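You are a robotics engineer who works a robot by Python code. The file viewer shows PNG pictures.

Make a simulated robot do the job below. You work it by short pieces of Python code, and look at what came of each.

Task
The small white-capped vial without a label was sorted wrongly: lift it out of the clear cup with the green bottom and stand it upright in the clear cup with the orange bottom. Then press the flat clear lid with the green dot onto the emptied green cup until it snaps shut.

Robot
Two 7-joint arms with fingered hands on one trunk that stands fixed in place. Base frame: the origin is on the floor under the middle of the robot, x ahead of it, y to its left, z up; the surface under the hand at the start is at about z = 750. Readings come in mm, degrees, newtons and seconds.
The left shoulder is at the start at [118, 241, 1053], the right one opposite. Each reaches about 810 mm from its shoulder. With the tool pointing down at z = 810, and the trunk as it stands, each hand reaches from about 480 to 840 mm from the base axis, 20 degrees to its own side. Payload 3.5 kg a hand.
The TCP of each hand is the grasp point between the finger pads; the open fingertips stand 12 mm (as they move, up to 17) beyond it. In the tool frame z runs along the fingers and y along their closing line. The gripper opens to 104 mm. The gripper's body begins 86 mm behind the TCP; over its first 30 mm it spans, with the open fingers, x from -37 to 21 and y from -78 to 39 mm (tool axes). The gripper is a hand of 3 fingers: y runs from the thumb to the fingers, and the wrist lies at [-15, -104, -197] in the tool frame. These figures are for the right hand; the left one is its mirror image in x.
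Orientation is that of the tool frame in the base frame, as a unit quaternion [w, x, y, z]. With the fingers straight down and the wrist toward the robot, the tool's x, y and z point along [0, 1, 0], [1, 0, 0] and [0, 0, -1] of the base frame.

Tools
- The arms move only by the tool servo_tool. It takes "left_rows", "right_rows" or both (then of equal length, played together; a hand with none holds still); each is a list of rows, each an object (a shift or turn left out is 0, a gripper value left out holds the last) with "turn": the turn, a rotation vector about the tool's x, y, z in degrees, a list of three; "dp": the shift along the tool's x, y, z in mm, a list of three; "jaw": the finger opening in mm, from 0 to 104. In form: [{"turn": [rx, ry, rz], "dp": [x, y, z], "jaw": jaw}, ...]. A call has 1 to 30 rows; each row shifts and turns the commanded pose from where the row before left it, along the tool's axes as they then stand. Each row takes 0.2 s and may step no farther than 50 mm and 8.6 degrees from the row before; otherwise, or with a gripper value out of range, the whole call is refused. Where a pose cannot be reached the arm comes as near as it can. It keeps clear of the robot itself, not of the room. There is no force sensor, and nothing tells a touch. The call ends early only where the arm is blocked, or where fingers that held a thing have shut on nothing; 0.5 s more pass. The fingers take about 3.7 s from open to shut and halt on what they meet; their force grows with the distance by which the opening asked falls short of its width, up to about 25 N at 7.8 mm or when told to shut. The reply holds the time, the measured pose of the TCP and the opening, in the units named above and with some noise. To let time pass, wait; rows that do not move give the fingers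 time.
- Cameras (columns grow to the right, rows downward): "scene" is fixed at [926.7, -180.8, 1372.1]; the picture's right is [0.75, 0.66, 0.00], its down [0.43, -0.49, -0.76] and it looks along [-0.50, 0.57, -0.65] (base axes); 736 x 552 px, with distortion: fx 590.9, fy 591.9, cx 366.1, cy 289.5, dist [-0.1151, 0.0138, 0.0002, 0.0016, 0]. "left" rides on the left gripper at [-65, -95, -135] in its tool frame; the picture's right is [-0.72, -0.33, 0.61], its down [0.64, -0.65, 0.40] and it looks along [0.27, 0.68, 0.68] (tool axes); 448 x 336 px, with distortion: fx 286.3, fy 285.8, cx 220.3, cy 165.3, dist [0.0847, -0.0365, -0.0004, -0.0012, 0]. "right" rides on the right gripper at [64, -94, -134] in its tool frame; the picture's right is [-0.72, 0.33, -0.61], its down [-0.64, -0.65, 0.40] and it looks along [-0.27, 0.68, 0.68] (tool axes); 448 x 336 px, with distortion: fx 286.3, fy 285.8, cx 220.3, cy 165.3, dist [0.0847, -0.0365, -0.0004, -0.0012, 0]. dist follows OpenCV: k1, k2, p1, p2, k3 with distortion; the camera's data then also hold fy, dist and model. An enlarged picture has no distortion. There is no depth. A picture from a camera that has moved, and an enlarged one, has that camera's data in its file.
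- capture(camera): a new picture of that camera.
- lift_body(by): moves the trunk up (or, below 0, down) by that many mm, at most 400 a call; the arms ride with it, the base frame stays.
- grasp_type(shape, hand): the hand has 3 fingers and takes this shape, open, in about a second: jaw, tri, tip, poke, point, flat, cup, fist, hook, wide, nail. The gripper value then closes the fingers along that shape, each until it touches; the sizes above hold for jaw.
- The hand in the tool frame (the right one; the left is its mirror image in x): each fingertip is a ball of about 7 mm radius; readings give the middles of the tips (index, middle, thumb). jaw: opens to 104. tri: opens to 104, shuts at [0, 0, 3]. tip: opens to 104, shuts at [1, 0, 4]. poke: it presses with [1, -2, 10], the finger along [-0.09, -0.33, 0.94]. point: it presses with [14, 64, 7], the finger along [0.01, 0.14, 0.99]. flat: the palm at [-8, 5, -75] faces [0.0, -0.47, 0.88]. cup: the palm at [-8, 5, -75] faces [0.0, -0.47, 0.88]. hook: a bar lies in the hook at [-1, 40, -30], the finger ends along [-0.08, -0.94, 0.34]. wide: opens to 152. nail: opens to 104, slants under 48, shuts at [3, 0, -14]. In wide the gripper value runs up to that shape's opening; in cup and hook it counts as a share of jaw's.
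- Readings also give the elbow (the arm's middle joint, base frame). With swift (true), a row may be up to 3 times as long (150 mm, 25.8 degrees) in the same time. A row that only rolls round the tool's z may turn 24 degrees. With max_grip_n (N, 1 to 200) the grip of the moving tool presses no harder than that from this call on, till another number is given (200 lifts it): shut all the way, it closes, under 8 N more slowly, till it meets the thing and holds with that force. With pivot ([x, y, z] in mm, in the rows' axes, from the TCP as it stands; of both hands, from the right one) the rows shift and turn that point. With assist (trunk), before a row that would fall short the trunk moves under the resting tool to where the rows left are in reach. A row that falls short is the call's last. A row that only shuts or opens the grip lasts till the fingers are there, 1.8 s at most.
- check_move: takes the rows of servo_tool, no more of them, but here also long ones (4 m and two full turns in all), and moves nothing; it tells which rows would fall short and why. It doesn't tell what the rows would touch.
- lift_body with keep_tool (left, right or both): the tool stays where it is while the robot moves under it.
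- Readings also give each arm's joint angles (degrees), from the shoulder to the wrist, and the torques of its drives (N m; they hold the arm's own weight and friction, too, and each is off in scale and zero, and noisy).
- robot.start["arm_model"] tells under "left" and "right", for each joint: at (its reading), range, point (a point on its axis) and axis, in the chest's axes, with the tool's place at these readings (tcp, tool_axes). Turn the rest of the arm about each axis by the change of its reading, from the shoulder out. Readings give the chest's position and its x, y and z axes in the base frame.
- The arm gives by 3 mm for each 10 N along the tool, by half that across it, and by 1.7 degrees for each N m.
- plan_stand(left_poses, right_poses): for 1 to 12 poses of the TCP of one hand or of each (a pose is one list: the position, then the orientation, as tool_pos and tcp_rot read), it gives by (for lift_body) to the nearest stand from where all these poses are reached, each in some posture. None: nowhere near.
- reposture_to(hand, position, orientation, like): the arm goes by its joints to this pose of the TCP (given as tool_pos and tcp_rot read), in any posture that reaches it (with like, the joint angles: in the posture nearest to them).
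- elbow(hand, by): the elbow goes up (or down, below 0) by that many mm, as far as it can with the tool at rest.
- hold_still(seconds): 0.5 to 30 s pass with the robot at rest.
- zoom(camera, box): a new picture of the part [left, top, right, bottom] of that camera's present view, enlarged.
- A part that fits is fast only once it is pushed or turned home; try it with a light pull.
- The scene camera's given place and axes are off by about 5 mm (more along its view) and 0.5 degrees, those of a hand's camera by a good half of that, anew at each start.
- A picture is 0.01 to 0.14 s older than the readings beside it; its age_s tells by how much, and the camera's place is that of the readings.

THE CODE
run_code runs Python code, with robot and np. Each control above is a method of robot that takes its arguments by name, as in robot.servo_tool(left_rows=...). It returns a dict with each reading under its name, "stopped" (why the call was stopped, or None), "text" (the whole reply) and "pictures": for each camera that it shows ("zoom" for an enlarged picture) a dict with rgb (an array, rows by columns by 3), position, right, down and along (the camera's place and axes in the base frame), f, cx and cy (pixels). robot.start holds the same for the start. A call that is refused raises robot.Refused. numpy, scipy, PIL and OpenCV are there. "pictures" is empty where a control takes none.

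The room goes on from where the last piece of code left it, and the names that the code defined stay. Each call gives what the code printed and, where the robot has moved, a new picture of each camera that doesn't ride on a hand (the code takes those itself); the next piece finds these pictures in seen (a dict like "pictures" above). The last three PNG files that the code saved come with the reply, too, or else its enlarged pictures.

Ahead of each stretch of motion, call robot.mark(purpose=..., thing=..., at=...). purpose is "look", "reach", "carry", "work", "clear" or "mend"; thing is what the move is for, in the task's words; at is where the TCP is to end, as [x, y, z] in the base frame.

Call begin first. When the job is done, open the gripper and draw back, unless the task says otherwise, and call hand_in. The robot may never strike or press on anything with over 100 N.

Request:
begin()

```text
The code runs in /workdir/runs/start0.
time: 0.0
left_tool_pos: [347.8, 423.1, 965.1]
left_tcp_rot: [0.0, 0.707, 0.707, 0.0]
left_width: 103.7
left_shape: jaw
left_fingertips: [[-6.0, 57.5, 2.6], [10.8, 59.3, 4.6], [-0.4, -59.2, 1.3]]
left_joint angles: [-11.2, 64.0, 74.7, 139.1, 88.9, -103.7, 24.5]
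left_joint torques: [1.99, 9.22, 3.11, -0.68, -0.29, 0.63, 0.03]
left_elbow: [76.8, 525.0, 954.1]
right_tool_pos: [494.0, 76.7, 1013.0]
right_tcp_rot: [0.0, 0.707, 0.707, -0.001]
right_width: 103.8
right_shape: jaw
right_fingertips: [[6.1, 58.7, 3.1], [-10.8, 58.1, 4.8], [0.4, -58.4, 2.2]]
right_joint angles: [130.7, 0.8, -84.8, 94.5, -101.8, 95.9, -87.5]
right_joint torques: [11.9, 2.95, 6.52, -2.42, -0.63, 0.11, 0.07]
right_elbow: [392.1, -215.5, 1182.7]
trunk travel left (down, up): [-153.0, 601.0]
chest position: [98.9, 0.2, 1059.1]
chest axes: [[0.9615, 0.0004, -0.2747], [-0.0004, 1.0, 0.0], [0.2747, 0.0001, 0.9615]]
at 0 s; pictures: scene
```

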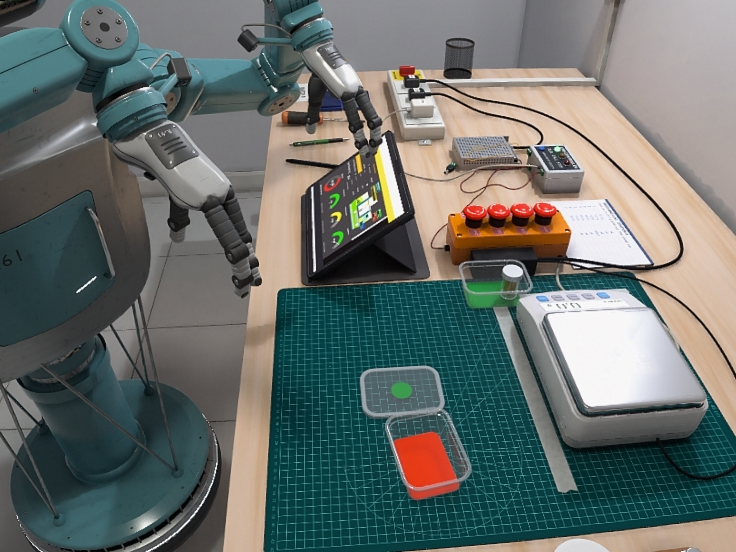

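```python
import json
print({k:v for k,v in robot.start.items() if k not in('pictures','text')})
p=robot.start['pictures']['scene']
print({k:v for k,v in p.items() if k!='rgb'})
z1=robot.zoom(camera='scene',box=[440,235,560,325])
z2=robot.zoom(camera='scene',box=[330,350,500,510])
print({k:v for k,v in z1['pictures']['zoom'].items() if k!='rgb'}, z1['pictures']['zoom']['rgb'].shape)
print(z1['text'])
```

```text
{'stopped': None, 'time': 0.0, 'left_tool_pos': [347.8, 423.1, 965.1], 'left_tcp_rot': [0.0, 0.707, 0.707, 0.0], 'left_width': 103.7, 'left_shape': 'jaw', 'left_fingertips': [[-6.0, 57.5, 2.6], [10.8, 59.3, 4.6], [-0.4, -59.2, 1.3]], 'left_joint angles': [-11.2, 64.0, 74.7, 139.1, 88.9, -103.7, 24.5], 'left_joint torques': [1.99, 9.22, 3.11, -0.68, -0.29, 0.63, 0.03], 'left_elbow': [76.8, 525.0, 954.1], 'right_tool_pos': [494.0, 76.7, 1013.0], 'right_tcp_rot': [0.0, 0.707, 0.707, -0.001], 'right_width': 103.8, 'right_shape': 'jaw', 'right_fingertips': [[6.1, 58.7, 3.1], [-10.8, 58.1, 4.8], [0.4, -58.4, 2.2]], 'right_joint angles': [130.7, 0.8, -84.8, 94.5, -101.8, 95.9, -87.5], 'right_joint torques': [11.9, 2.95, 6.52, -2.42, -0.63, 0.11, 0.07], 'right_elbow': [392.1, -215.5, 1182.7], 'trunk travel left (down, up)': [-153.0, 601.0], 'chest position': [98.9, 0.2, 1059.1], 'chest axes': [[0.9615, 0.0004, -0.2747], [-0.0004, 1.0, 0.0], [0.2747, 0.0001, 0.9615]], 'arm_model': {'left': {'at': [-11.15, 64.05, 74.7, 139.09, 88.94, -103.71, 24.51], 'range': [[-66.0, 170.0], [-23.0, 147.0], [-147.0, 147.0], [2.0, 144.0], [-164.0, 164.0], [-115.0, 115.0], [-172.0, 172.0]], 'point': [[20.0, 173.5, 0.0], [20.0, 240.5, 0.0], [12.3, 321.9, -38.8], [6.7, 523.8, -106.5], [45.0, 514.0, -21.6], [110.0, 437.7, 138.9], [153.9, 437.7, 105.8]], 'axis': [[0.0, -1.0, 0.0], [0.9811, 0.0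, -0.1934], [0.0846, -0.8992, 0.4294], [0.9005, -0.1155, -0.4193], [-0.3433, 0.4031, -0.8483], [-0.2503, -0.9098, -0.331], [-0.7981, 0.0004, 0.6025]], 'slides': [False, False, False, False, False, False, False], 'tcp': [264.6, 422.5, -22.0], 'tool_axes': [[0.0004, 1.0, -0.0001], [0.9615, -0.0004, 0.2748], [0.2748, -0.0002, -0.9615]]}, 'right': {'at': [130.74, 0.82, -84.77, 94.53, -101.83, 95.87, -87.48], 'range': [[-66.0, 170.0], [-23.0, 147.0], [-147.0, 147.0], [2.0, 144.0], [-164.0, 164.0], [-115.0, 115.0], [-172.0, 172.0]], 'point': [[20.0, -173.5, 0.0], [20.0, -240.5, 0.0], [88.6, -241.8, 59.0], [247.1, -216.2, 199.0], [259.1, -125.9, 220.3], [238.5, 62.3, 225.3], [282.4, 62.3, 192.2]], 'axis': [[0.0, -1.0, 0.0], [0.6526, 0.0, -0.7577], [0.7577, -0.0144, 0.6525], [-0.6508, -0.0912, 0.7537], [-0.1083, 0.9938, 0.0267], [-0.6021, -0.0443, -0.7972], [0.798, 0.0002, -0.6027]], 'slides': [False, False, False, False, False, False, False], 'tcp': [393.1, 77.4, 64.3], 'tool_axes': [[-0.0004, 1.0, -0.0002], [0.9616, 0.0004, 0.2745], [0.2745, -0.0001, -0.9616]]}}}
{'position': array([ 926.7, -180.8, 1372.1]), 'right': array([0.7546, 0.6562, 0.    ]), 'down': array([ 0.4252, -0.4889, -0.7617]), 'along': array([-0.4999,  0.5748, -0.6479]), 'f': 590.9, 'cx': 366.1, 'cy': 289.5, 'fy': 591.9, 'dist': array([-0.1151,  0.0138,  0.0002,  0.0016,  0.    ]), 'model': 'radial', 'age_s': 0.029}
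{'position': array([ 926.7, -180.8, 1372.1]), 'right': array([0.7546, 0.6562, 0.    ]), 'down': array([ 0.4252, -0.4889, -0.7617]), 'along': array([-0.4999,  0.5748, -0.6479]), 'f': 3556.3, 'cx': -445.2, 'cy': 333.0, 'age_s': 0.029} (550, 736, 3)
6.02 times; it has an f, cx and cy of its own
at 0 s; pictures: 002_zoom.png, 003_zoom.png
```

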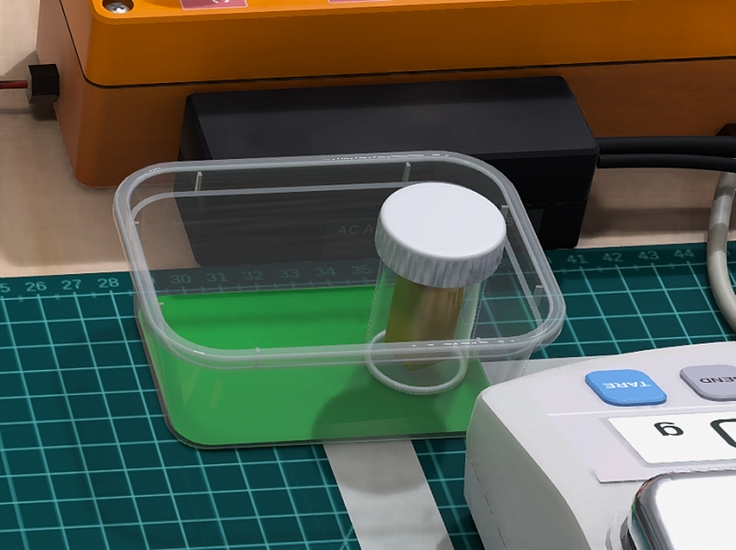

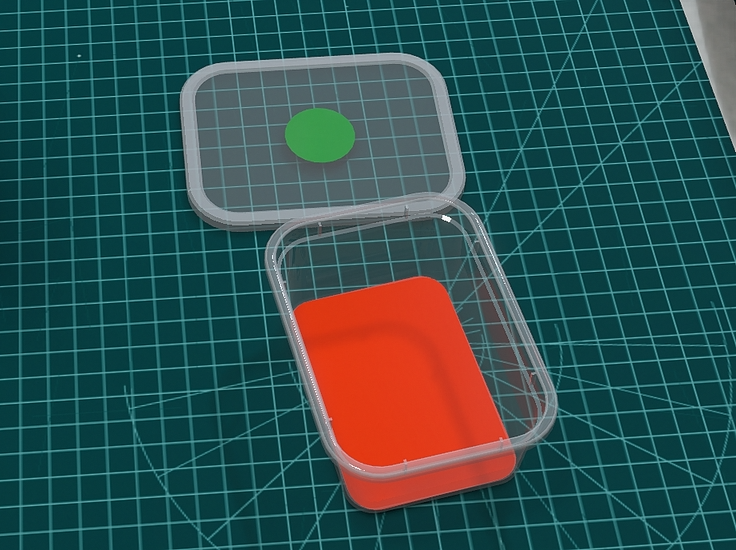

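```python
import cv2
from PIL import Image
from scipy.spatial.transform import Rotation as Rot
def ray(p,u,v):
    f=p['f']; fy=p.get('fy',f)
    if 'dist' in p and p['dist'] is not None:
        K=np.array([[f,0,p['cx']],[0,fy,p['cy']],[0,0,1.]])
        x,y=cv2.undistortPoints(np.array([[[u,v]]],float),K,np.array(p['dist'],float))[0,0]
    else:
        x=(u-p['cx'])/f; y=(v-p['cy'])/fy
    d=np.array(p['along'])+x*np.array(p['right'])+y*np.array(p['down'])
    return np.array(p['position'],float), d/np.linalg.norm(d)
def hit(p,u,v,z):
    o,d=ray(p,u,v); return o+d*(z-o[2])/d[2]
def proj(p,P):
    P=np.atleast_2d(np.array(P,float))-np.array(p['position'])
    c=np.stack([P@np.array(p['right']),P@np.array(p['down']),P@np.array(p['along'])],1)
    f=p['f']; fy=p.get('fy',f)
    K=np.array([[f,0,p['cx']],[0,fy,p['cy']],[0,0,1.]])
    D=np.array(p['dist'],float) if p.get('dist') is not None else np.zeros(5)
    return cv2.projectPoints(c,np.zeros(3),np.zeros(3),K,D)[0][:,0]
def save(p,name,s=1):
    im=Image.fromarray(p['rgb'] if isinstance(p,dict) else p)
    if s!=1: im=im.resize((int(im.width*s),int(im.height*s)),Image.LANCZOS)
    im.save(name)
cl=robot.capture(camera='left')['pictures']['left']; cr=robot.capture(camera='right')['pictures']['right']
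save(cl,'l.png',2); save(cr,'r.png',2)
Z1=z1['pictures']['zoom']; Z2=z2['pictures']['zoom']; S0=robot.start['pictures']['scene']
print('green bottom',hit(Z1,190,445,752),hit(Z1,415,365,752))
print('lid',hit(Z2,320,135,755))
print('orange',hit(Z2,400,395,752))
for uv in [(278,290),(265,550),(650,275),(736,470),(300,70),(225,550)]: print(uv,hit(S0,*uv,750))
```

```text
green bottom [602.0829204  443.65612825 752.        ] [629.74427242 509.7329146  752.        ]
lid [623.72976421 240.33006274 755.        ]
orange [718.04373596 167.44524035 752.        ]
(278, 290) [339.2498438  276.01292452 750.        ]
(265, 550) [650.47879606 -31.5039114  750.        ]
(650, 275) [789.33325575 720.04635121 750.        ]
(736, 470) [1022.20429368  411.79080478  750.        ]
(300, 70) [-362.85794592 1001.46326473  750.        ]
(225, 550) [617.96290018 -61.18398342 750.        ]
at 0 s; pictures: l.png, r.png
```

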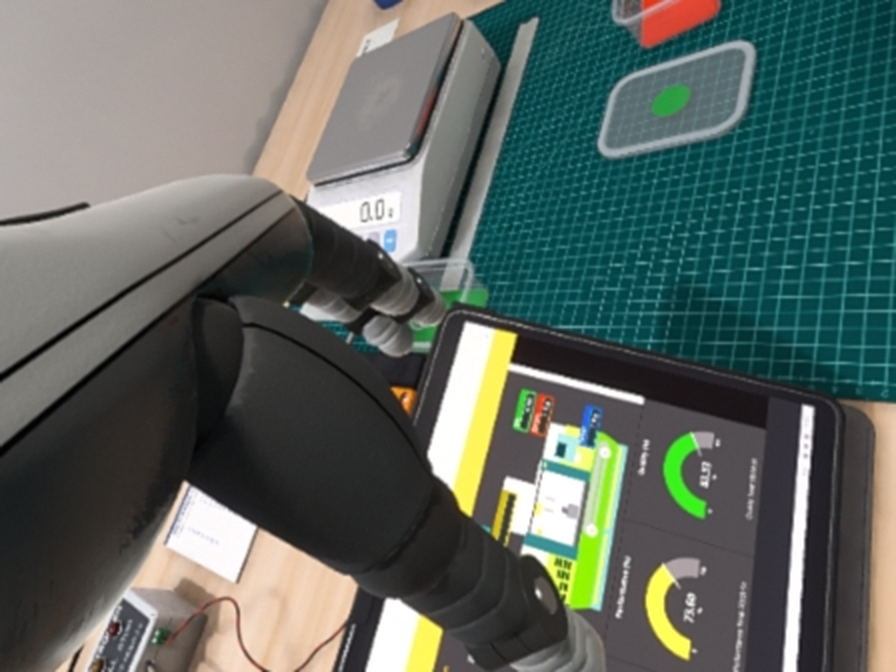

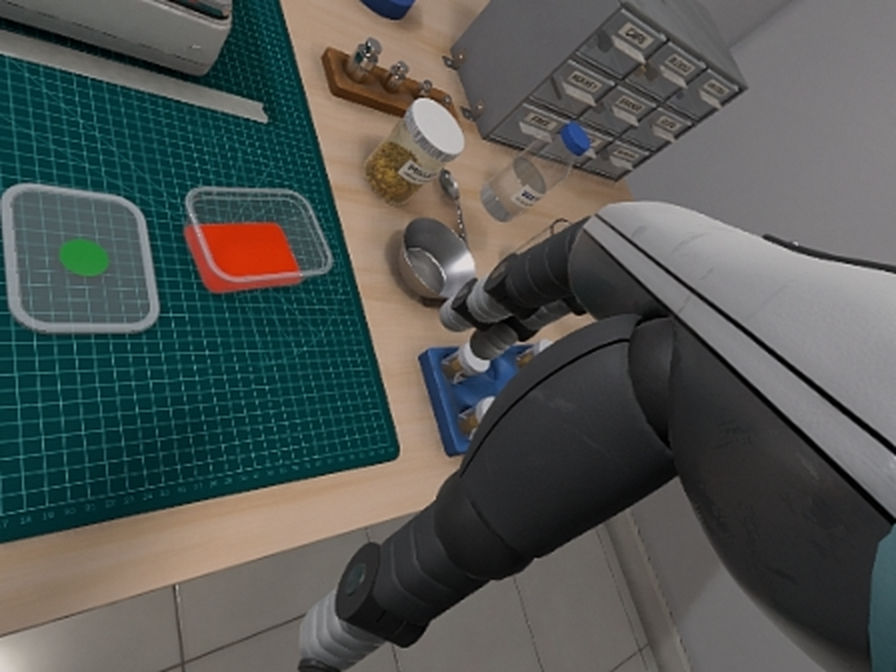

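```python
def zm(cam,box): return robot.zoom(camera=cam,box=box)['pictures']['zoom']
ZL_s=zm('scene',[342,346,462,436])
ZL_r=zm('right',[0,84,120,174])
ZL_l=zm('left',[280,5,400,95])
for p,n in((ZL_s,'a'),(ZL_r,'b'),(ZL_l,'c')):
    print(p['rgb'].shape,p['f'],p['cx'],p['cy'],p['position']); save(p,n+'.png',1 if n=='a' else 2)
```

```text
(550, 736, 3) 3566.4 149.4 -340.8 [ 926.7 -180.8 1372.1]
(333, 448, 3) 1073.3 806.5 300.2 [ 399.8  142.9 1146.4]
(333, 448, 3) 1080.2 -216.1 591.0 [ 251.9  358.  1099.4]
at 0 s; pictures: a.png, b.png, c.png
```

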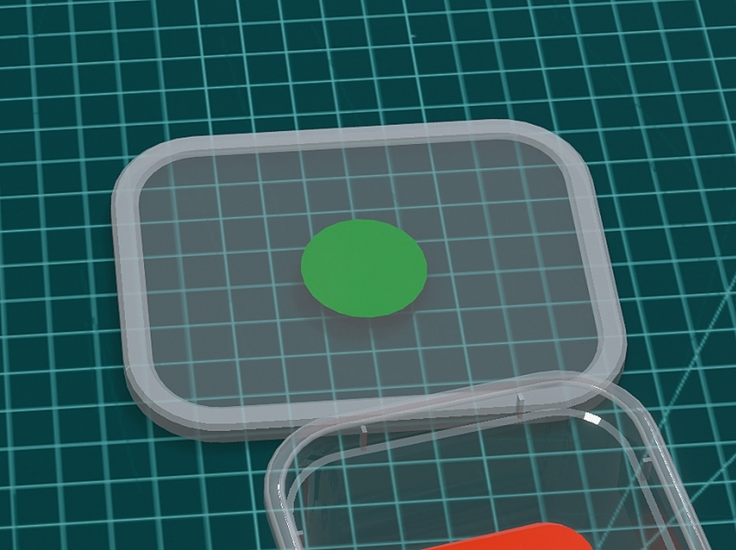

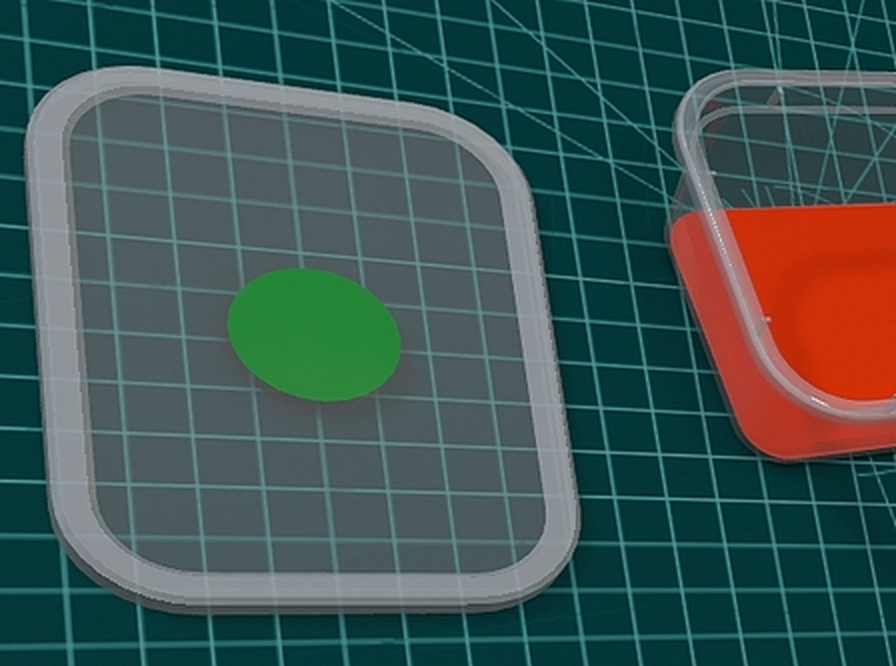

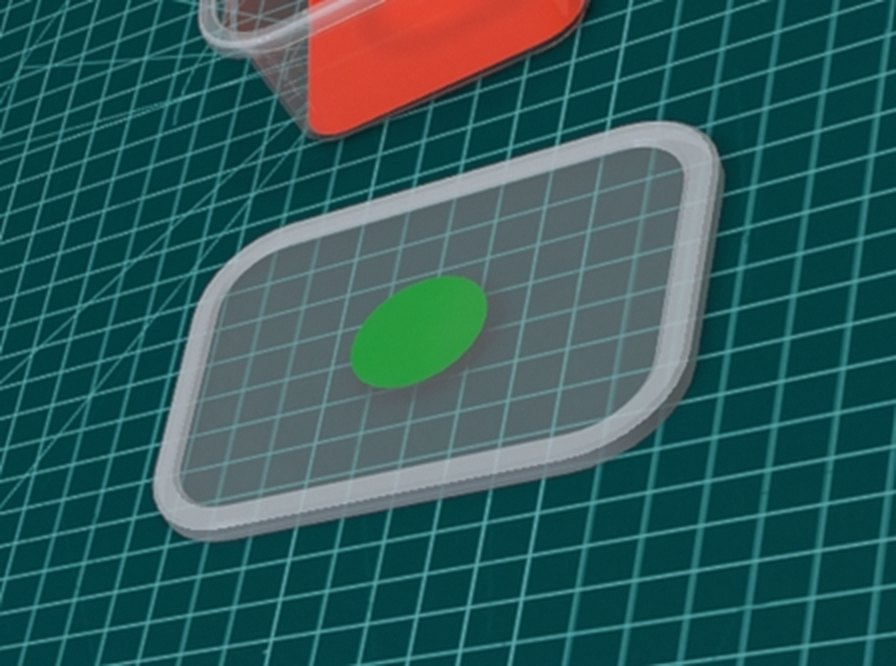

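```python
def tri(obs):
    A=np.zeros((3,3));b=np.zeros(3);rs=[]
    for p,u,v in obs:
        o,d=ray(p,u,v);M=np.eye(3)-np.outer(d,d);A+=M;b+=M@o;rs.append((o,M))
    X=np.linalg.solve(A,b)
    return X,[np.round(M@(X-o),1) for o,M in rs]
def greendot(p):
    a=p['rgb'].astype(int)
    m=((a[...,1]-a[...,2]>35)&(a[...,1]-a[...,0]>40)).astype(np.uint8)
    n,l,st,c=cv2.connectedComponentsWithStats(m)
    i=1+np.argmax(st[1:,4])
    cnt=max(cv2.findContours((l==i).astype(np.uint8),cv2.RETR_EXTERNAL,cv2.CHAIN_APPROX_NONE)[0],key=len)[:,0]
    return c[i],cnt
obs=[(p,*greendot(p)[0]) for p in (ZL_s,ZL_r,ZL_l)]
print(tri(obs)); print(tri(obs[:2])); print(tri(obs[1:]));print(tri([obs[0],obs[2]]))
ZO_s=zm('scene',[365,405,495,503])
ZO_r=zm('right',[80,84,176,156])
ZG_l=zm('left',[180,115,270,183])
for p,n in((ZO_s,'a'),(ZO_r,'b'),(ZG_l,'c')):
    print(p['rgb'].shape,p['f'],p['cx'],p['cy'],p['position']); save(p,n+'.png',1 if n=='a' else 2)
```

```text
(array([622.2487846 , 238.54678277, 754.55819781]), [array([-1.4, -1.7, -0.5]), array([-0. , -0.8, -0.2]), array([1.4, 2.5, 0.7])])
(array([623.07203401, 240.14650783, 754.01906603]), [array([-0.2, -0.6, -0.3]), array([0.2, 0.6, 0.3])])
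(array([619.54721786, 237.72231479, 756.88272755]), [array([-1. , -0.9, -0.8]), array([1. , 0.9, 0.8])])
(array([622.38370887, 238.0739603 , 754.45229013]), [array([-1.4, -2.1, -0.7]), array([1.4, 2.1, 0.7])])
(550, 736, 3) 3198.6 16.0 -627.0 [ 926.7 -180.8 1372.1]
(333, 448, 3) 1331.9 646.1 375.3 [ 399.8  142.9 1146.4]
(333, 448, 3) 1401.7 200.9 245.9 [ 251.9  358.  1099.4]
at 0 s; pictures: a.png, b.png, c.png
```

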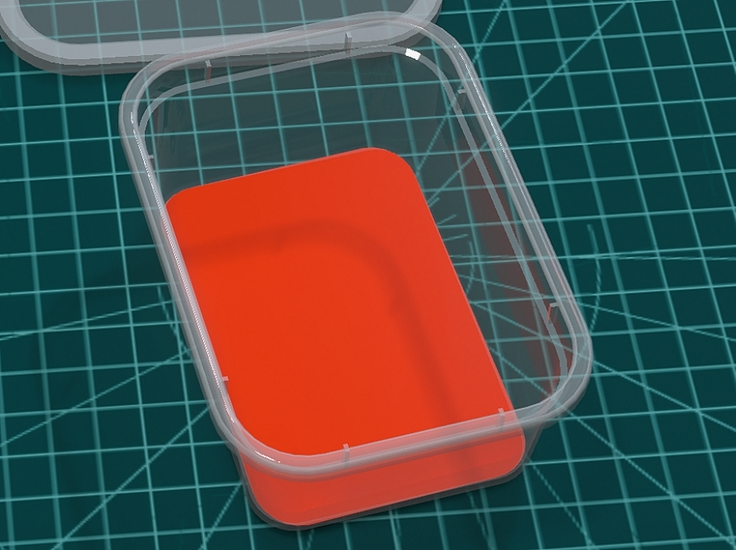

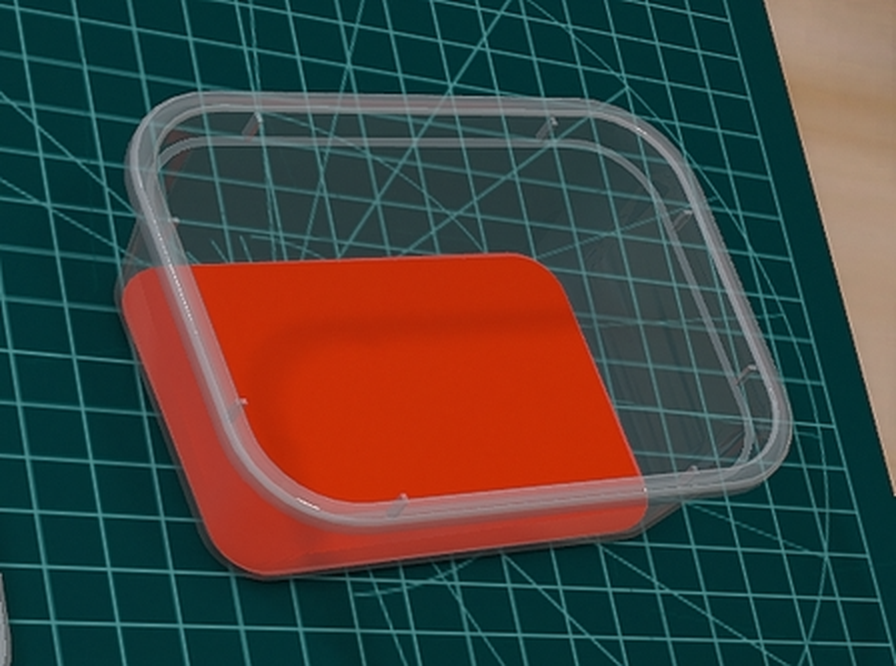

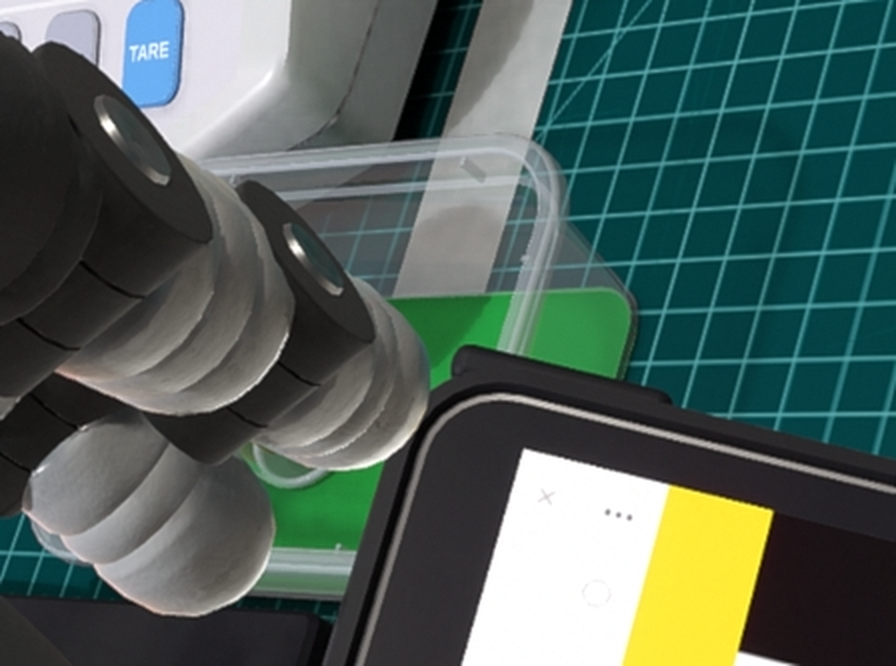

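```python
from scipy.optimize import least_squares
def sdf_rr(P,cx,cy,yaw,L,W,r):
    c,s=np.cos(np.radians(yaw)),np.sin(np.radians(yaw))
    d=P[:,:2]-[cx,cy]; q=np.abs(np.stack([d@[c,s],d@[-s,c]],1))-[L/2-r,W/2-r]
    return np.linalg.norm(np.maximum(q,0),axis=1)+np.minimum(q.max(1),0)-r
def rr_pts(cx,cy,yaw,L,W,r,z,n=10):
    out=[]
    for k,(sx,sy) in enumerate([(1,1),(-1,1),(-1,-1),(1,-1)]):
        for a in np.linspace(0,90,n)+90*k:
            out.append([sx*(L/2-r)+r*np.cos(np.radians(a)),sy*(W/2-r)+r*np.sin(np.radians(a))])
    out=np.array(out);c,s=np.cos(np.radians(yaw)),np.sin(np.radians(yaw))
    return np.stack([cx+out@[c,-s],cy+out@[s,c],np.full(len(out),z)],1)
def rays(p,pts):
    R=[ray(p,*q) for q in pts]; return R[0][0],np.array([r[1] for r in R])
def hits(od,z):
    o,d=od; return o+d*((z-o[2])/d[:,2])[:,None]
def fit_rr(views,x0,z=None):
    ods=[rays(p,pts) for p,pts in views]
    def f(x):
        zz=x[6] if z is None else z
        return np.concatenate([sdf_rr(hits(od,zz),*x[:6]) for od in ods])
    r=least_squares(f,x0 if z is None else x0[:6],loss='soft_l1',f_scale=0.5)
    return np.round(r.x,1),np.round(np.std(r.fun),2)
def orange(p):
    a=p['rgb'].astype(int)
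    m=((a[...,0]-a[...,1]>60)&(a[...,0]>140)).astype(np.uint8)
    m=cv2.morphologyEx(m,cv2.MORPH_CLOSE,np.ones((15,15)))
    return max(cv2.findContours(m,cv2.RETR_EXTERNAL,cv2.CHAIN_APPROX_NONE)[0],key=len)[::8,0]
print('orange bottom',fit_rr([(ZO_s,orange(ZO_s)),(ZO_r,orange(ZO_r))],[718,167,-45,85,60,10,752]))
ps=[(119,115),(128,85),(160,60),(260,36),(385,13),(425,18),(462,50),(530,200),(592,355),(583,400),(545,428),(430,455),(310,479),(260,468),(218,428),(168,275)]
pr=np.array([(126,170),(145,115),(200,92),(400,95),(590,100),(650,120),(690,160),(745,285),(792,420),(778,468),(735,492),(540,512),(350,531),(280,508),(222,440),(168,300)])/2
print('orange rim',fit_rr([(ZO_s,ps),(ZO_r,pr)],[718,167,-45,100,70,15,790]))
ls=[(112,200),(125,163),(165,139),(330,127),(500,119),(555,131),(590,168),(610,255),(626,335),(200,430),(150,408),(126,365),(118,280),(270,426)]
lr=np.array([(28,140),(55,88),(125,66),(280,85),(420,103),(490,135),(527,190),(552,350),(575,520),(550,575),(490,598),(330,599),(170,596),(95,568),(52,500),(40,320)])/2
print('lid',fit_rr([(ZL_s,ls),(ZL_r,lr)],[623,240,40,105,78,18,755]))
print('lid s',fit_rr([(ZL_s,ls)],[623,240,40,105,78,18,755],z=754.5))
print('lid r',fit_rr([(ZL_r,lr)],[623,240,40,105,78,18,755],z=754.5))
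gs=[(113,205),(125,178),(165,163),(300,156),(435,150),(485,162),(515,190),(545,255),(566,310),(555,340),(510,356),(360,362),(225,368),(175,355),(148,320),(130,260)]
for z in (785,788,790,792,795): print('green rim',z,fit_rr([(Z1,gs)],[615,490,40,100,70,15,790],z=z))
```

```text
orange bottom (array([715.2, 171.4, -34.9,  86.5,  59.4,   8.4, 749.5]), np.float64(1.05))
orange rim (array([715.1, 170.2, -35.2, 107.9,  81.1,  18.5, 786.2]), np.float64(0.87))
lid (array([622.7, 239.9,  45.4, 107.4,  82. ,  18.4, 754.8]), np.float64(1.06))
lid s (array([623.5, 240.9,  45. , 109.8,  84. ,  18.7]), np.float64(0.13))
lid r (array([622.7, 239.6,  44.8, 106.7,  81.1,  18.9]), np.float64(0.14))
green rim 785 (array([607.3, 497.8,  45.2, 108.5,  85.3,  19.2]), np.float64(0.31))
green rim 788 (array([609. , 494.3,  45.2, 108. ,  84.8,  19.1]), np.float64(0.31))
green rim 790 (array([610.1, 492. ,  45.2, 107.6,  84.5,  19.1]), np.float64(0.31))
green rim 792 (array([611.1, 489.7,  45.2, 107.2,  84.2,  19. ]), np.float64(0.31))
green rim 795 (array([612.8, 486.2,  45.2, 106.7,  83.8,  18.9]), np.float64(0.31))
at 0 s; pictures: none, as the robot has not moved
```

```python
def rect(p,c,z,half=80,res=0.25,yaw=0):
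    n=int(2*half/res); g=(np.arange(n)-n/2+0.5)*res
    U,V=np.meshgrid(g,-g); cs,sn=np.cos(np.radians(yaw)),np.sin(np.radians(yaw))
    P=np.stack([c[0]+U*cs-V*sn,c[1]+U*sn+V*cs,np.full_like(U,z)],-1).reshape(-1,3)
    uv=proj(p,P).reshape(n,n,2).astype(np.float32)
    return cv2.remap(p['rgb'],uv[...,0],uv[...,1],cv2.INTER_CUBIC)
ims=[rect(p,(622,240),750,half=70,res=0.25,yaw=45) for p in (ZL_s,ZL_r,ZL_l)]
save(np.hstack(ims),'a.png')
def gridfreq(im,res):
    g=im.astype(float).sum(2); g=g-cv2.GaussianBlur(g,(0,0),6); g=np.clip(g,-20,60)
    w=np.hanning(len(g)); g=g*w[:,None]*w
    N=4096;F=np.abs(np.fft.fftshift(np.fft.fft2(g,(N,N))))
    fx=(np.arange(N)-N/2)/N/res; FX,FY=np.meshgrid(fx,fx)
    out=[]
    for m in ((np.abs(FX-0.3)<0.03)&(np.abs(FY)<0.05),(np.abs(FY-0.3)<0.03)&(np.abs(FX)<0.05)):
        i=np.argmax(F*m); a,b=FX.flat[i],FY.flat[i]; out.append((round(3/np.hypot(a,b),3),round(np.degrees(np.arctan2(-b,a)),2)))
    return out
for im in ims: print(gridfreq(im,0.25))
```

```text
[(np.float64(10.072), np.float64(0.19)), (np.float64(10.072), np.float64(-89.62))]
[(np.float64(9.878), np.float64(-0.18)), (np.float64(9.878), np.float64(-90.0))]
[(np.float64(10.072), np.float64(-0.19)), (np.float64(10.039), np.float64(-90.37))]
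at 0 s; pictures: a.png
```

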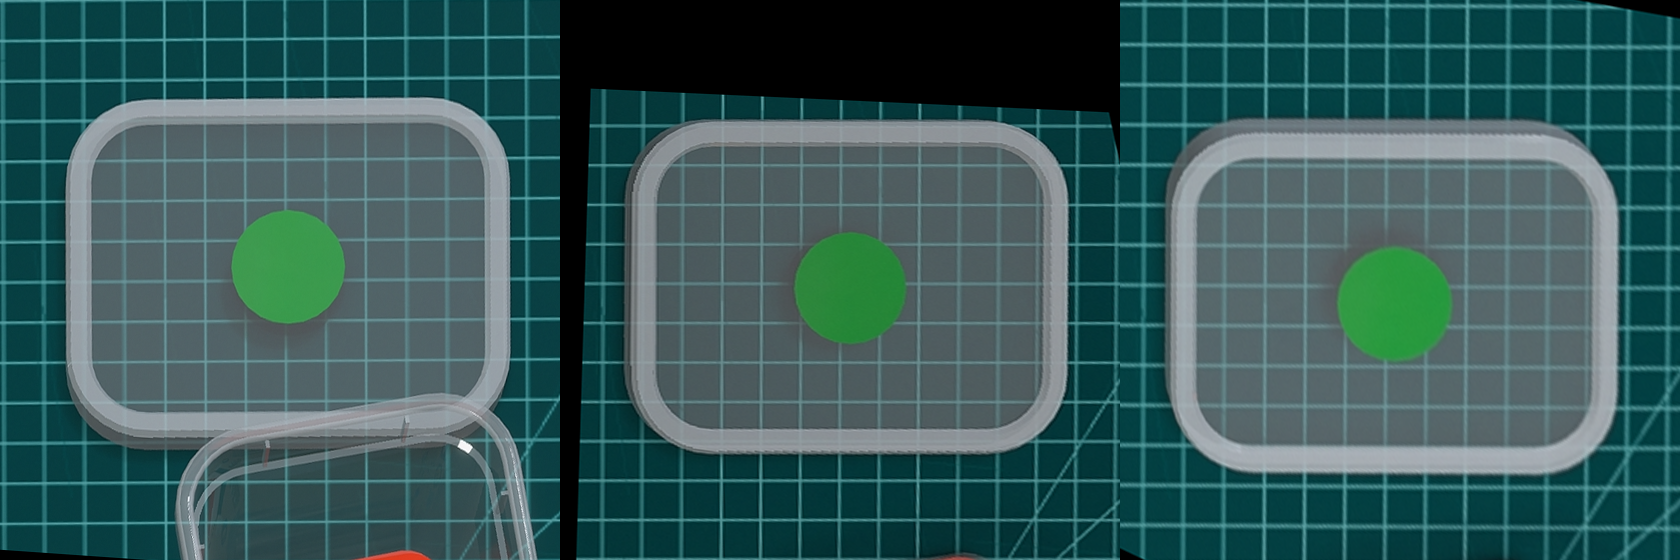

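```python
# mat frame: u along yaw 45, v along yaw 135, origin at a grid crossing near the lid
def Rz(a): return Rot.from_euler('z',a,degrees=True).as_matrix()
def camR(p):
    R=np.stack([p['right'],p['down'],p['along']],1).astype(float); U,_,Vt=np.linalg.svd(R); return U@Vt
def withpose(p,R,t):
    q=dict(p); q['right'],q['down'],q['along'],q['position']=R[:,0],R[:,1],R[:,2],np.array(t,float); return q
def crossings(p,O,yaw,ij,res=0.25,win=4.0,minq=0.55):
    """p with an approximate pose; returns grid idx and pixels of detected crossings"""
    R=Rz(yaw); n=int(2*(win+3.5)/res)+1; g=(np.arange(n)-n//2)*res
    U,V=np.meshgrid(g,g); loc=np.stack([U,V,0*U],-1).reshape(-1,3)
    m=int(2*3.5/res)+1; t=(np.arange(m)-m//2)*res
    H,W=p['rgb'].shape[:2]; out=[];px=[]
    C=O+np.c_[ij*10.,np.zeros(len(ij))]@R.T
    front=(C-p['position'])@p['along']>30
    d=(C-p['position']); cosang=(d@p['along'])/np.linalg.norm(d,axis=1)
    cuv=proj(p,C)
    for k in np.where(front&(cosang>0.6)&(cuv[:,0]>4)&(cuv[:,0]<W-4)&(cuv[:,1]>4)&(cuv[:,1]<H-4))[0]:
        e=proj(p,[C[k],C[k]+R[:,0],C[k]+R[:,1],C[k]-R[:,0],C[k]-R[:,1]])
        J=np.stack([(e[1]-e[3])/2,(e[2]-e[4])/2],1)
        uv=(e[0]+loc[:,:2]@J.T).reshape(n,n,2).astype(np.float32)
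        if uv[...,0].min()<0 or uv[...,1].min()<0 or uv[...,0].max()>W-1 or uv[...,1].max()>H-1: continue
        pa=cv2.remap(p['rgb'],uv[...,0],uv[...,1],cv2.INTER_CUBIC).astype(np.float32)
        teal=(pa[...,1]-pa[...,0]>18)&(np.abs(pa[...,1]-pa[...,2])<25)
        if teal.mean()<0.97: continue
        sg=max(0.45,0.7/np.linalg.svd(J)[1].min())
        T=np.maximum(np.exp(-t[:,None]**2/2/sg**2),np.exp(-t[None]**2/2/sg**2)).astype(np.float32)
        r=cv2.matchTemplate(pa.sum(2),T,cv2.TM_CCOEFF_NORMED); y,x=np.unravel_index(r.argmax(),r.shape)
        if r.max()<minq or min(x,y)<1 or max(x,y)>len(r)-2: continue
        dx=0.5*(r[y,x-1]-r[y,x+1])/(r[y,x-1]-2*r[y,x]+r[y,x+1]); dy=0.5*(r[y-1,x]-r[y+1,x])/(r[y-1,x]-2*r[y,x]+r[y+1,x])
        off=np.array([x+dx-len(r)//2,y+dy-len(r)//2])*res
        out.append(ij[k]); px.append(e[0]+J@off)
    return np.array(out),np.array(px)
IJ=np.array([(i,j) for i in range(-20,48) for j in range(-22,26)])
def register(pics,O,yaw,seed=(0,0),rads=(7,11,18,60)):
    """pics share a camera pose. returns camera pose (R,t) consistent with mat at (O,yaw) and the observations"""
    R0=camR(pics[0]);t0=np.array(pics[0]['position'],float); x=np.zeros(6)
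    def pose(x): return Rot.from_rotvec(x[:3],degrees=True).as_matrix()@R0,t0+x[3:]
    for it,rad in enumerate(rads):
        ij=IJ[np.linalg.norm(IJ-seed,axis=1)<=rad]
        obs=[(p,)+crossings(withpose(p,*pose(x)),O,yaw,ij,win=4.5 if it==0 else 2.5) for p in pics]
        obs=[o for o in obs if len(o[1])]
        def f(x):
            return np.concatenate([((proj(withpose(p,*pose(x)),O+np.c_[a*10.,np.zeros(len(a))]@Rz(yaw).T)-b)).ravel() for p,a,b in obs]+[x[:3]/0.5*0.5,x[3:]/5*0.5])
        r=least_squares(f,x,loss='soft_l1',f_scale=0.5); x=r.x
    print('n',sum(len(o[1]) for o in obs),'med res',np.round(np.median(np.abs(r.fun)),3),'x',np.round(x,2))
    return pose(x),obs
# origin: crossing seen in the rectified right picture at px (879-560, 283)
O0=np.array([622,240,750.])+Rz(45)@np.array([(879-560-280)*.25,-(283-280)*.25,0]); print(O0)
sc_pics=[zm('scene',b) for b in ([265,280,465,430],[255,402,455,552],[430,402,630,552],[400,265,600,415],[536,402,736,552])]
r_pics=[zm('right',b) for b in ([0,20,150,132],[0,150,150,262],[70,130,220,242])]
l_pics=[zm('left',b) for b in ([240,0,390,112],[298,0,448,112],[298,90,448,202],[230,70,380,182])]
Ps,obs_s=register(sc_pics,O0,45); Pr,obs_r=register(r_pics,O0,45); Pl,obs_l=register(l_pics,O0,45)
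ob=[(withpose(p,*P),*greendot(p)[0]) for p,P in ((ZL_s,Ps),(ZL_r,Pr),(ZL_l,Pl))]
print(tri(ob))
save(np.hstack([rect(o[0],(622,240),750,half=70,res=0.25,yaw=45) for o in ob]),'a.png')
```

```text
[629.4246212  246.36396103 750.        ]
n 1683 med res 0.096 x [-0.23  0.15 -0.19 -2.33  2.55 -3.08]
n 751 med res 0.047 x [-0.27 -0.33  0.01 -5.58  0.44  4.23]
n 1119 med res 0.069 x [-0.42 -0.05  0.09  3.69  4.08 -3.6 ]
(array([622.4408885 , 239.26987635, 753.88153633]), [array([-0.1, -0. ,  0. ]), array([ 0.1, -0.2,  0. ]), array([ 0. ,  0.2, -0. ])])
at 0 s; pictures: a.png
```

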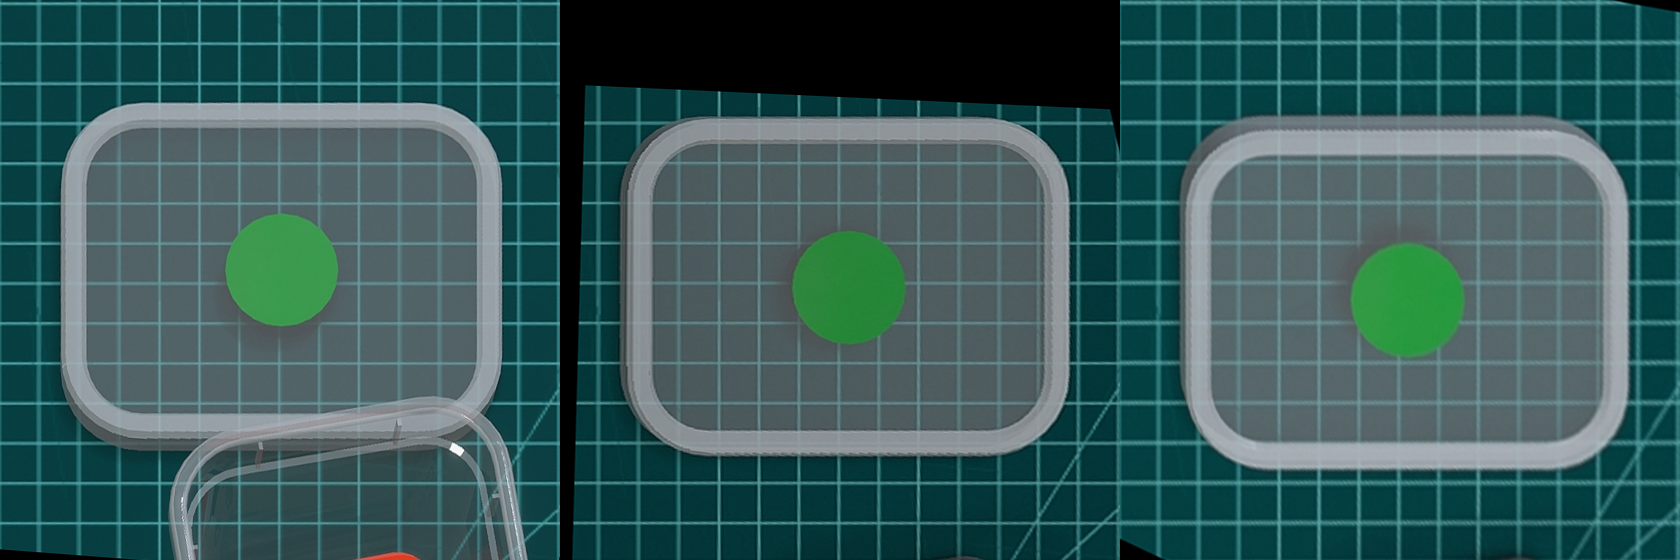

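```python
def SC(p): return withpose(p,*Ps)
a=zm('left',[322,12,397,82]); save(a,'a.png',2)
b=zm('scene',[285,70,405,170]); save(b,'b.png',1.3)
c=zm('scene',[155,190,285,305]); save(c,'c.png',1.3)
HL0=b;HR0=c
```

```text
at 0 s; pictures: a.png, b.png, c.png
```

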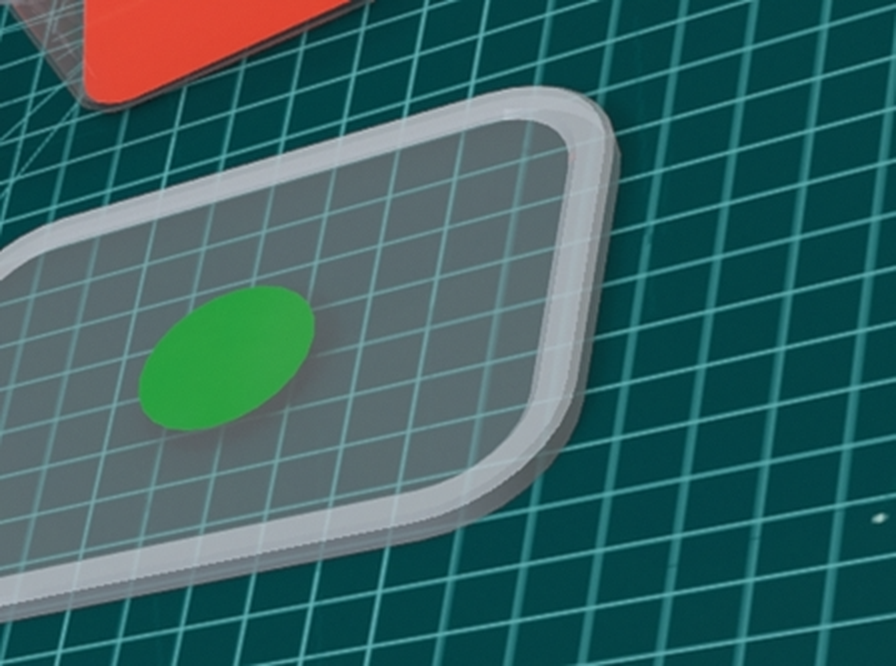

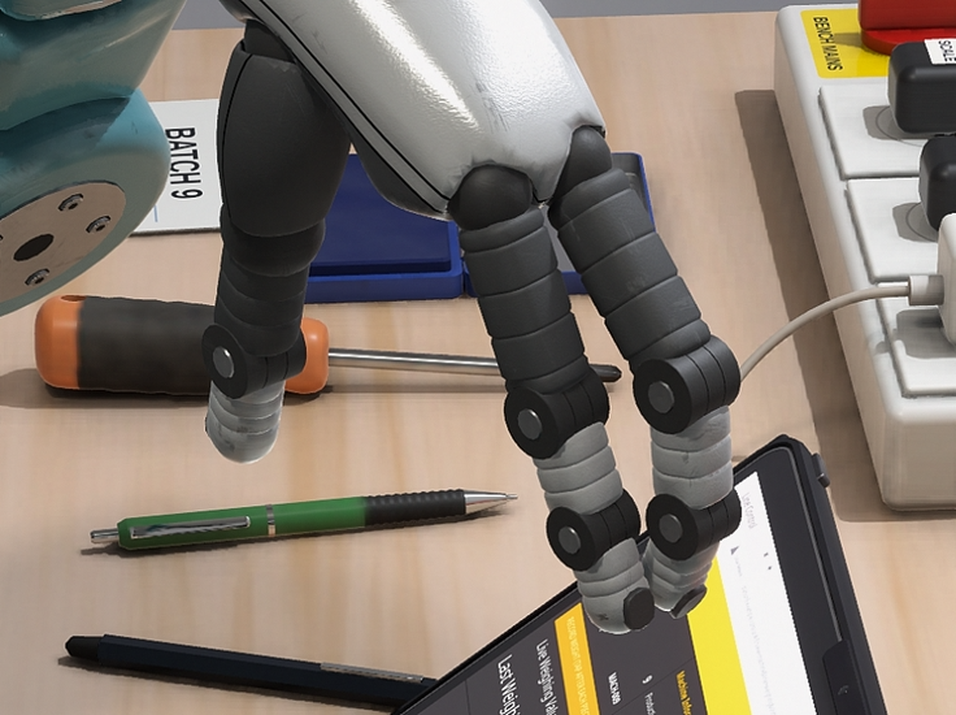

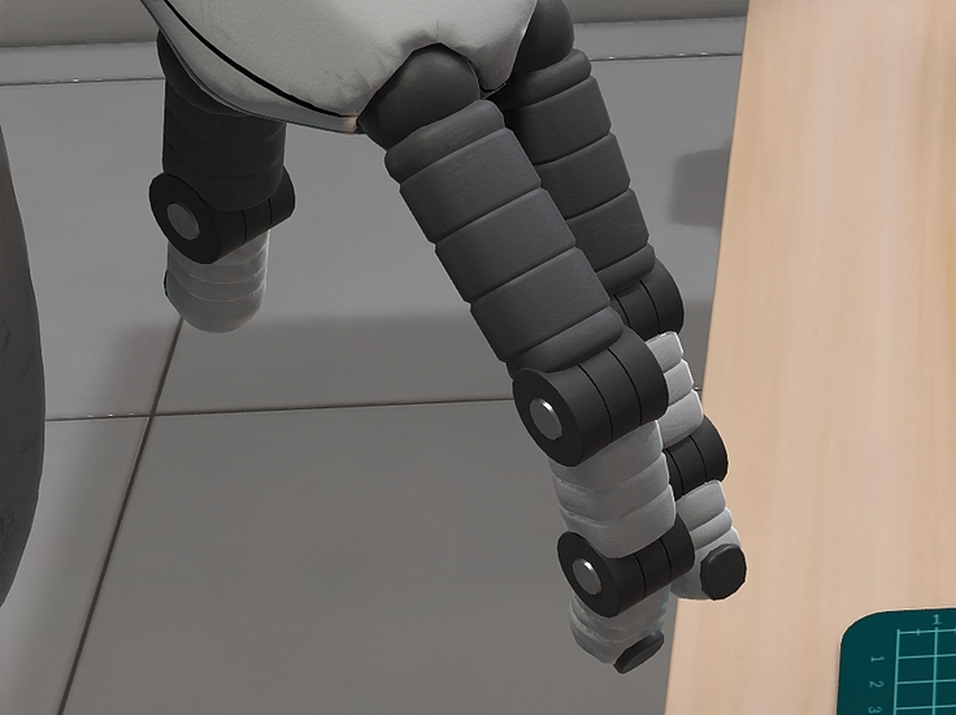

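```python
RC=lambda p: withpose(p,*Pr); LC0=lambda p: withpose(p,*Pl)
print('orange bottom',fit_rr([(SC(ZO_s),orange(ZO_s)),(RC(ZO_r),orange(ZO_r))],[718,167,-45,85,60,10,752]))
print('orange rim',fit_rr([(SC(ZO_s),ps),(RC(ZO_r),pr)],[718,167,-45,100,70,15,790]))
print('lid',fit_rr([(SC(ZL_s),ls),(RC(ZL_r),lr)],[623,240,40,105,78,18,755]))
for z in (784,785,786,787,788): print('green rim',z,fit_rr([(SC(Z1),gs)],[615,490,40,100,70,15,790],z=z), fit_rr([(SC(ZO_s),ps)],[718,167,-45,100,70,15,790],z=z))
gl=np.array([(220,156),(350,146),(490,133),(535,143),(562,180),(563,215),(545,290),(528,350)])/2
print('green rim',fit_rr([(SC(Z1),gs),(LC0(ZG_l),gl)],[615,490,40,100,70,15,790]))
save(Z1['rgb'][130:460,320:600],'a.png',3)
save(Z1['rgb'][130:460,90:370],'b.png',3)
```

```text
orange bottom (array([714.7, 168.9, -34.9,  86. ,  59.1,   8.7, 751.8]), np.float64(0.52))
orange rim (array([714.8, 168.3, -35.3, 108.3,  81.2,  19.3, 788.2]), np.float64(0.45))
lid (array([622.6, 239.6,  44.9, 108.7,  82.7,  18.9, 754. ]), np.float64(0.35))
green rim 784 (array([607.9, 494.3,  44.8, 107.5,  84.5,  18.9]), np.float64(0.23)) (array([713.3, 170.8, -35.5, 108.3,  80.9,  18.2]), np.float64(0.23))
green rim 785 (array([608.4, 493.2,  44.8, 107.3,  84.4,  18.9]), np.float64(0.23)) (array([713.7, 170.2, -35.5, 108.1,  80.8,  18.2]), np.float64(0.23))
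green rim 786 (array([609. , 492. ,  44.8, 107.1,  84.2,  18.9]), np.float64(0.23)) (array([714.1, 169.7, -35.5, 108. ,  80.6,  18.2]), np.float64(0.23))
green rim 787 (array([609.5, 490.9,  44.8, 107. ,  84.1,  18.8]), np.float64(0.23)) (array([714.4, 169.1, -35.5, 107.8,  80.5,  18.1]), np.float64(0.23))
green rim 788 (array([610.1, 489.7,  44.8, 106.8,  84. ,  18.8]), np.float64(0.23)) (array([714.8, 168.5, -35.5, 107.6,  80.4,  18.1]), np.float64(0.23))
green rim (array([609.5, 490.5,  44.6, 107.6,  84.4,  20. , 787.2]), np.float64(0.46))
at 0 s; pictures: a.png, b.png
```

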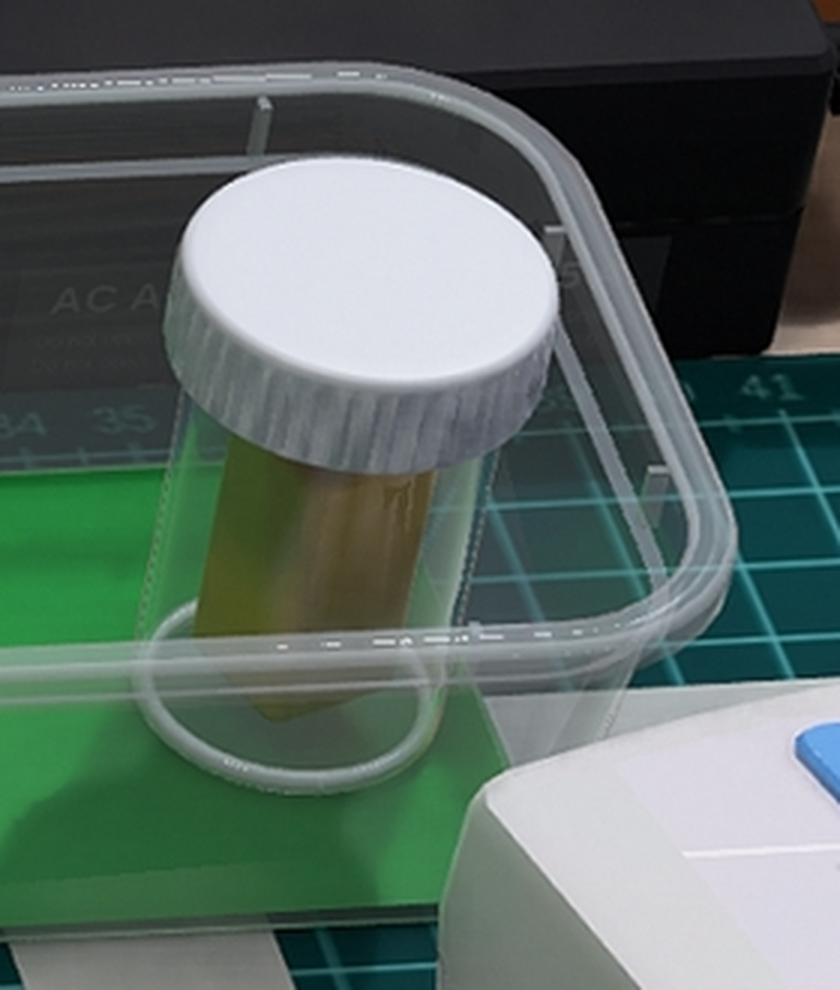

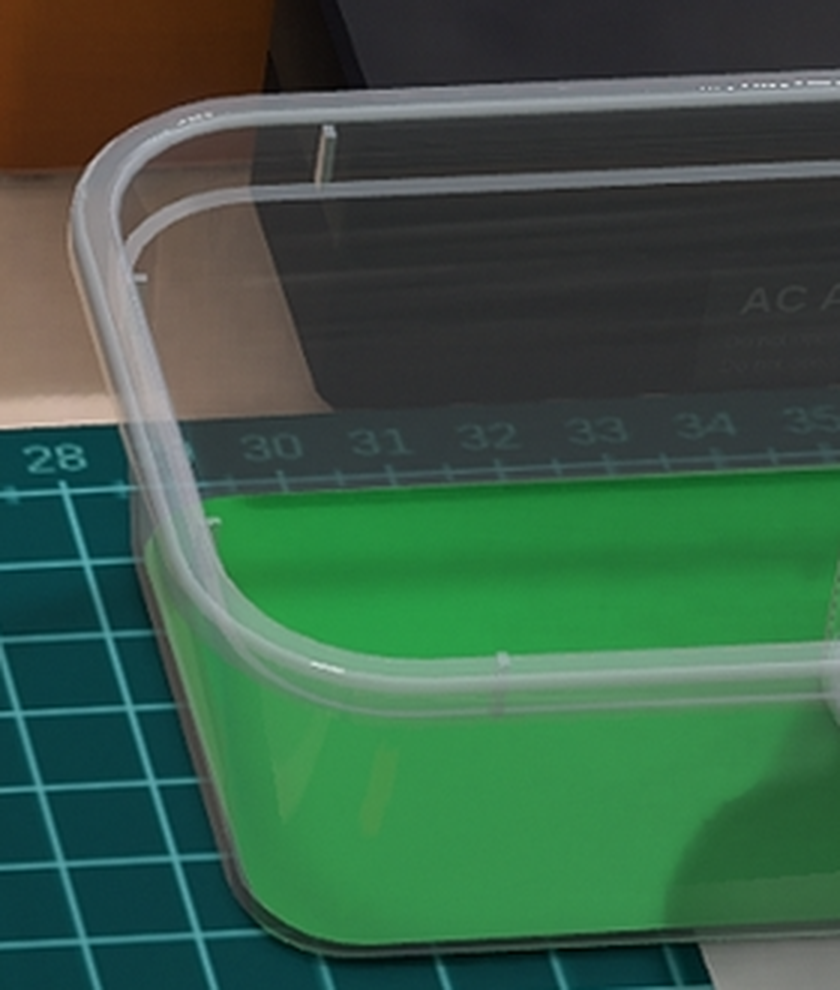

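```python
def fit_circ(P):
    r=least_squares(lambda x:np.linalg.norm(P[:,:2]-x[:2],axis=1)-x[2],[*P[:,:2].mean(0),15]); return np.round(r.x,1),round(np.std(r.fun),2)
cap=np.array([(180,250),(215,190),(330,156),(450,178),(535,238),(557,295),(510,362),(400,388),(280,362),(205,310)])/3+[320,130]
bot=np.array([(132,675),(160,735),(230,780),(310,794),(390,776),(436,720),(160,620),(195,598)])/3+[320,130]
print('vial bottom',fit_circ(hits(rays(SC(Z1),bot),753)))
for z in (800,803,806,809,812): print(z,fit_circ(hits(rays(SC(Z1),cap),z)))
gb=np.vstack([np.array([(145,555),(200,740),(245,890),(285,930),(350,943),(600,935),(830,927),(230,495),(500,484),(800,472)])/3+[90,130],np.array([(200,914),(420,905),(480,715),(498,760)])/3+[320,130]])
print('green bottom',fit_rr([(SC(Z1),gb)],[610,490,45,86,59,9,752],z=752))
def uv(P): P=np.array(P)[...,:2]-[610,490]; return np.round(P@Rz(45)[:2,:2],1)
S=SC(S0); CL=LC0(cl)
for n,a,b in [('tablet top near',(415,212),(452/2,308/2)),('tablet bottom near',(308,281),(840/2,395/2)),('tare',(543,298),(390/2,241/2)),('pan corner',(548,312),(410/2,158/2))]:
    X,r=tri([(S,*a),(CL,*b)]); print(n,np.round(X),uv(X),r[0])
for n,q,z in [('adapter front bottom',(197,265),749),('adapter fb right',(578,248),749),('box fb',(85,187),749),('scale corner',(466,510),752)]:
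    X=hit(SC(Z1),*q,z); print(n,np.round(X),uv(X))
for z in (775,780,785): print('adapter top',z,uv(hit(SC(Z1),597,140,z)))
for z in (800,810,820,830,840,850): print('box top',z,uv(hit(S,453,237,z)),uv(hit(S,475,212,z)))
save(zm('scene',[280,110,680,410]),'a.png',1.5)
```

```text
vial bottom (array([630. , 505.5,  13.5]), np.float64(0.23))
800 (array([629.8, 506. ,  15.8]), np.float64(0.05))
803 (array([631.3, 502.3,  15.7]), np.float64(0.05))
806 (array([632.9, 498.7,  15.6]), np.float64(0.05))
809 (array([634.4, 495.1,  15.5]), np.float64(0.05))
812 (array([636. , 491.5,  15.4]), np.float64(0.05))
green bottom (array([609.9, 488.9,  44.6,  85.6,  60. ,   7.9]), np.float64(0.29))
tablet top near [485. 437. 878.] [-126.1   50.8] [-1.  -2.1 -1.7]
tablet bottom near [371. 315. 761.] [-292.8   45.3] [0.2 0.3 0. ]
tare [694. 485. 794.] [ 55.9 -62.7] [-0.3 -0.7 -0.7]
pan corner [725. 423. 824.] [  34.1 -128.7] [-1.3 -3.1 -2.9]
adapter front bottom [562. 506. 749.] [-22.3  45.3]
adapter fb right [638. 581. 749.] [83.9 44.3]
box fb [519. 515. 749.] [-46.5  81.9]
scale corner [669. 465. 752.] [ 23.7 -59.7]
adapter top 775 [88.7 58.9]
adapter top 780 [85.8 52.6]
adapter top 785 [83.  46.3]
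box top 800 [-50.8  93.1] [  2.2 165.2]
box top 810 [-54.3  79.3] [ -2.2 150.1]
box top 820 [-57.8  65.4] [ -6.7 134.9]
box top 830 [-61.3  51.6] [-11.1 119.8]
box top 840 [-64.8  37.7] [-15.6 104.7]
box top 850 [-68.3  23.9] [-20.   89.6]
at 0 s; pictures: a.png
```

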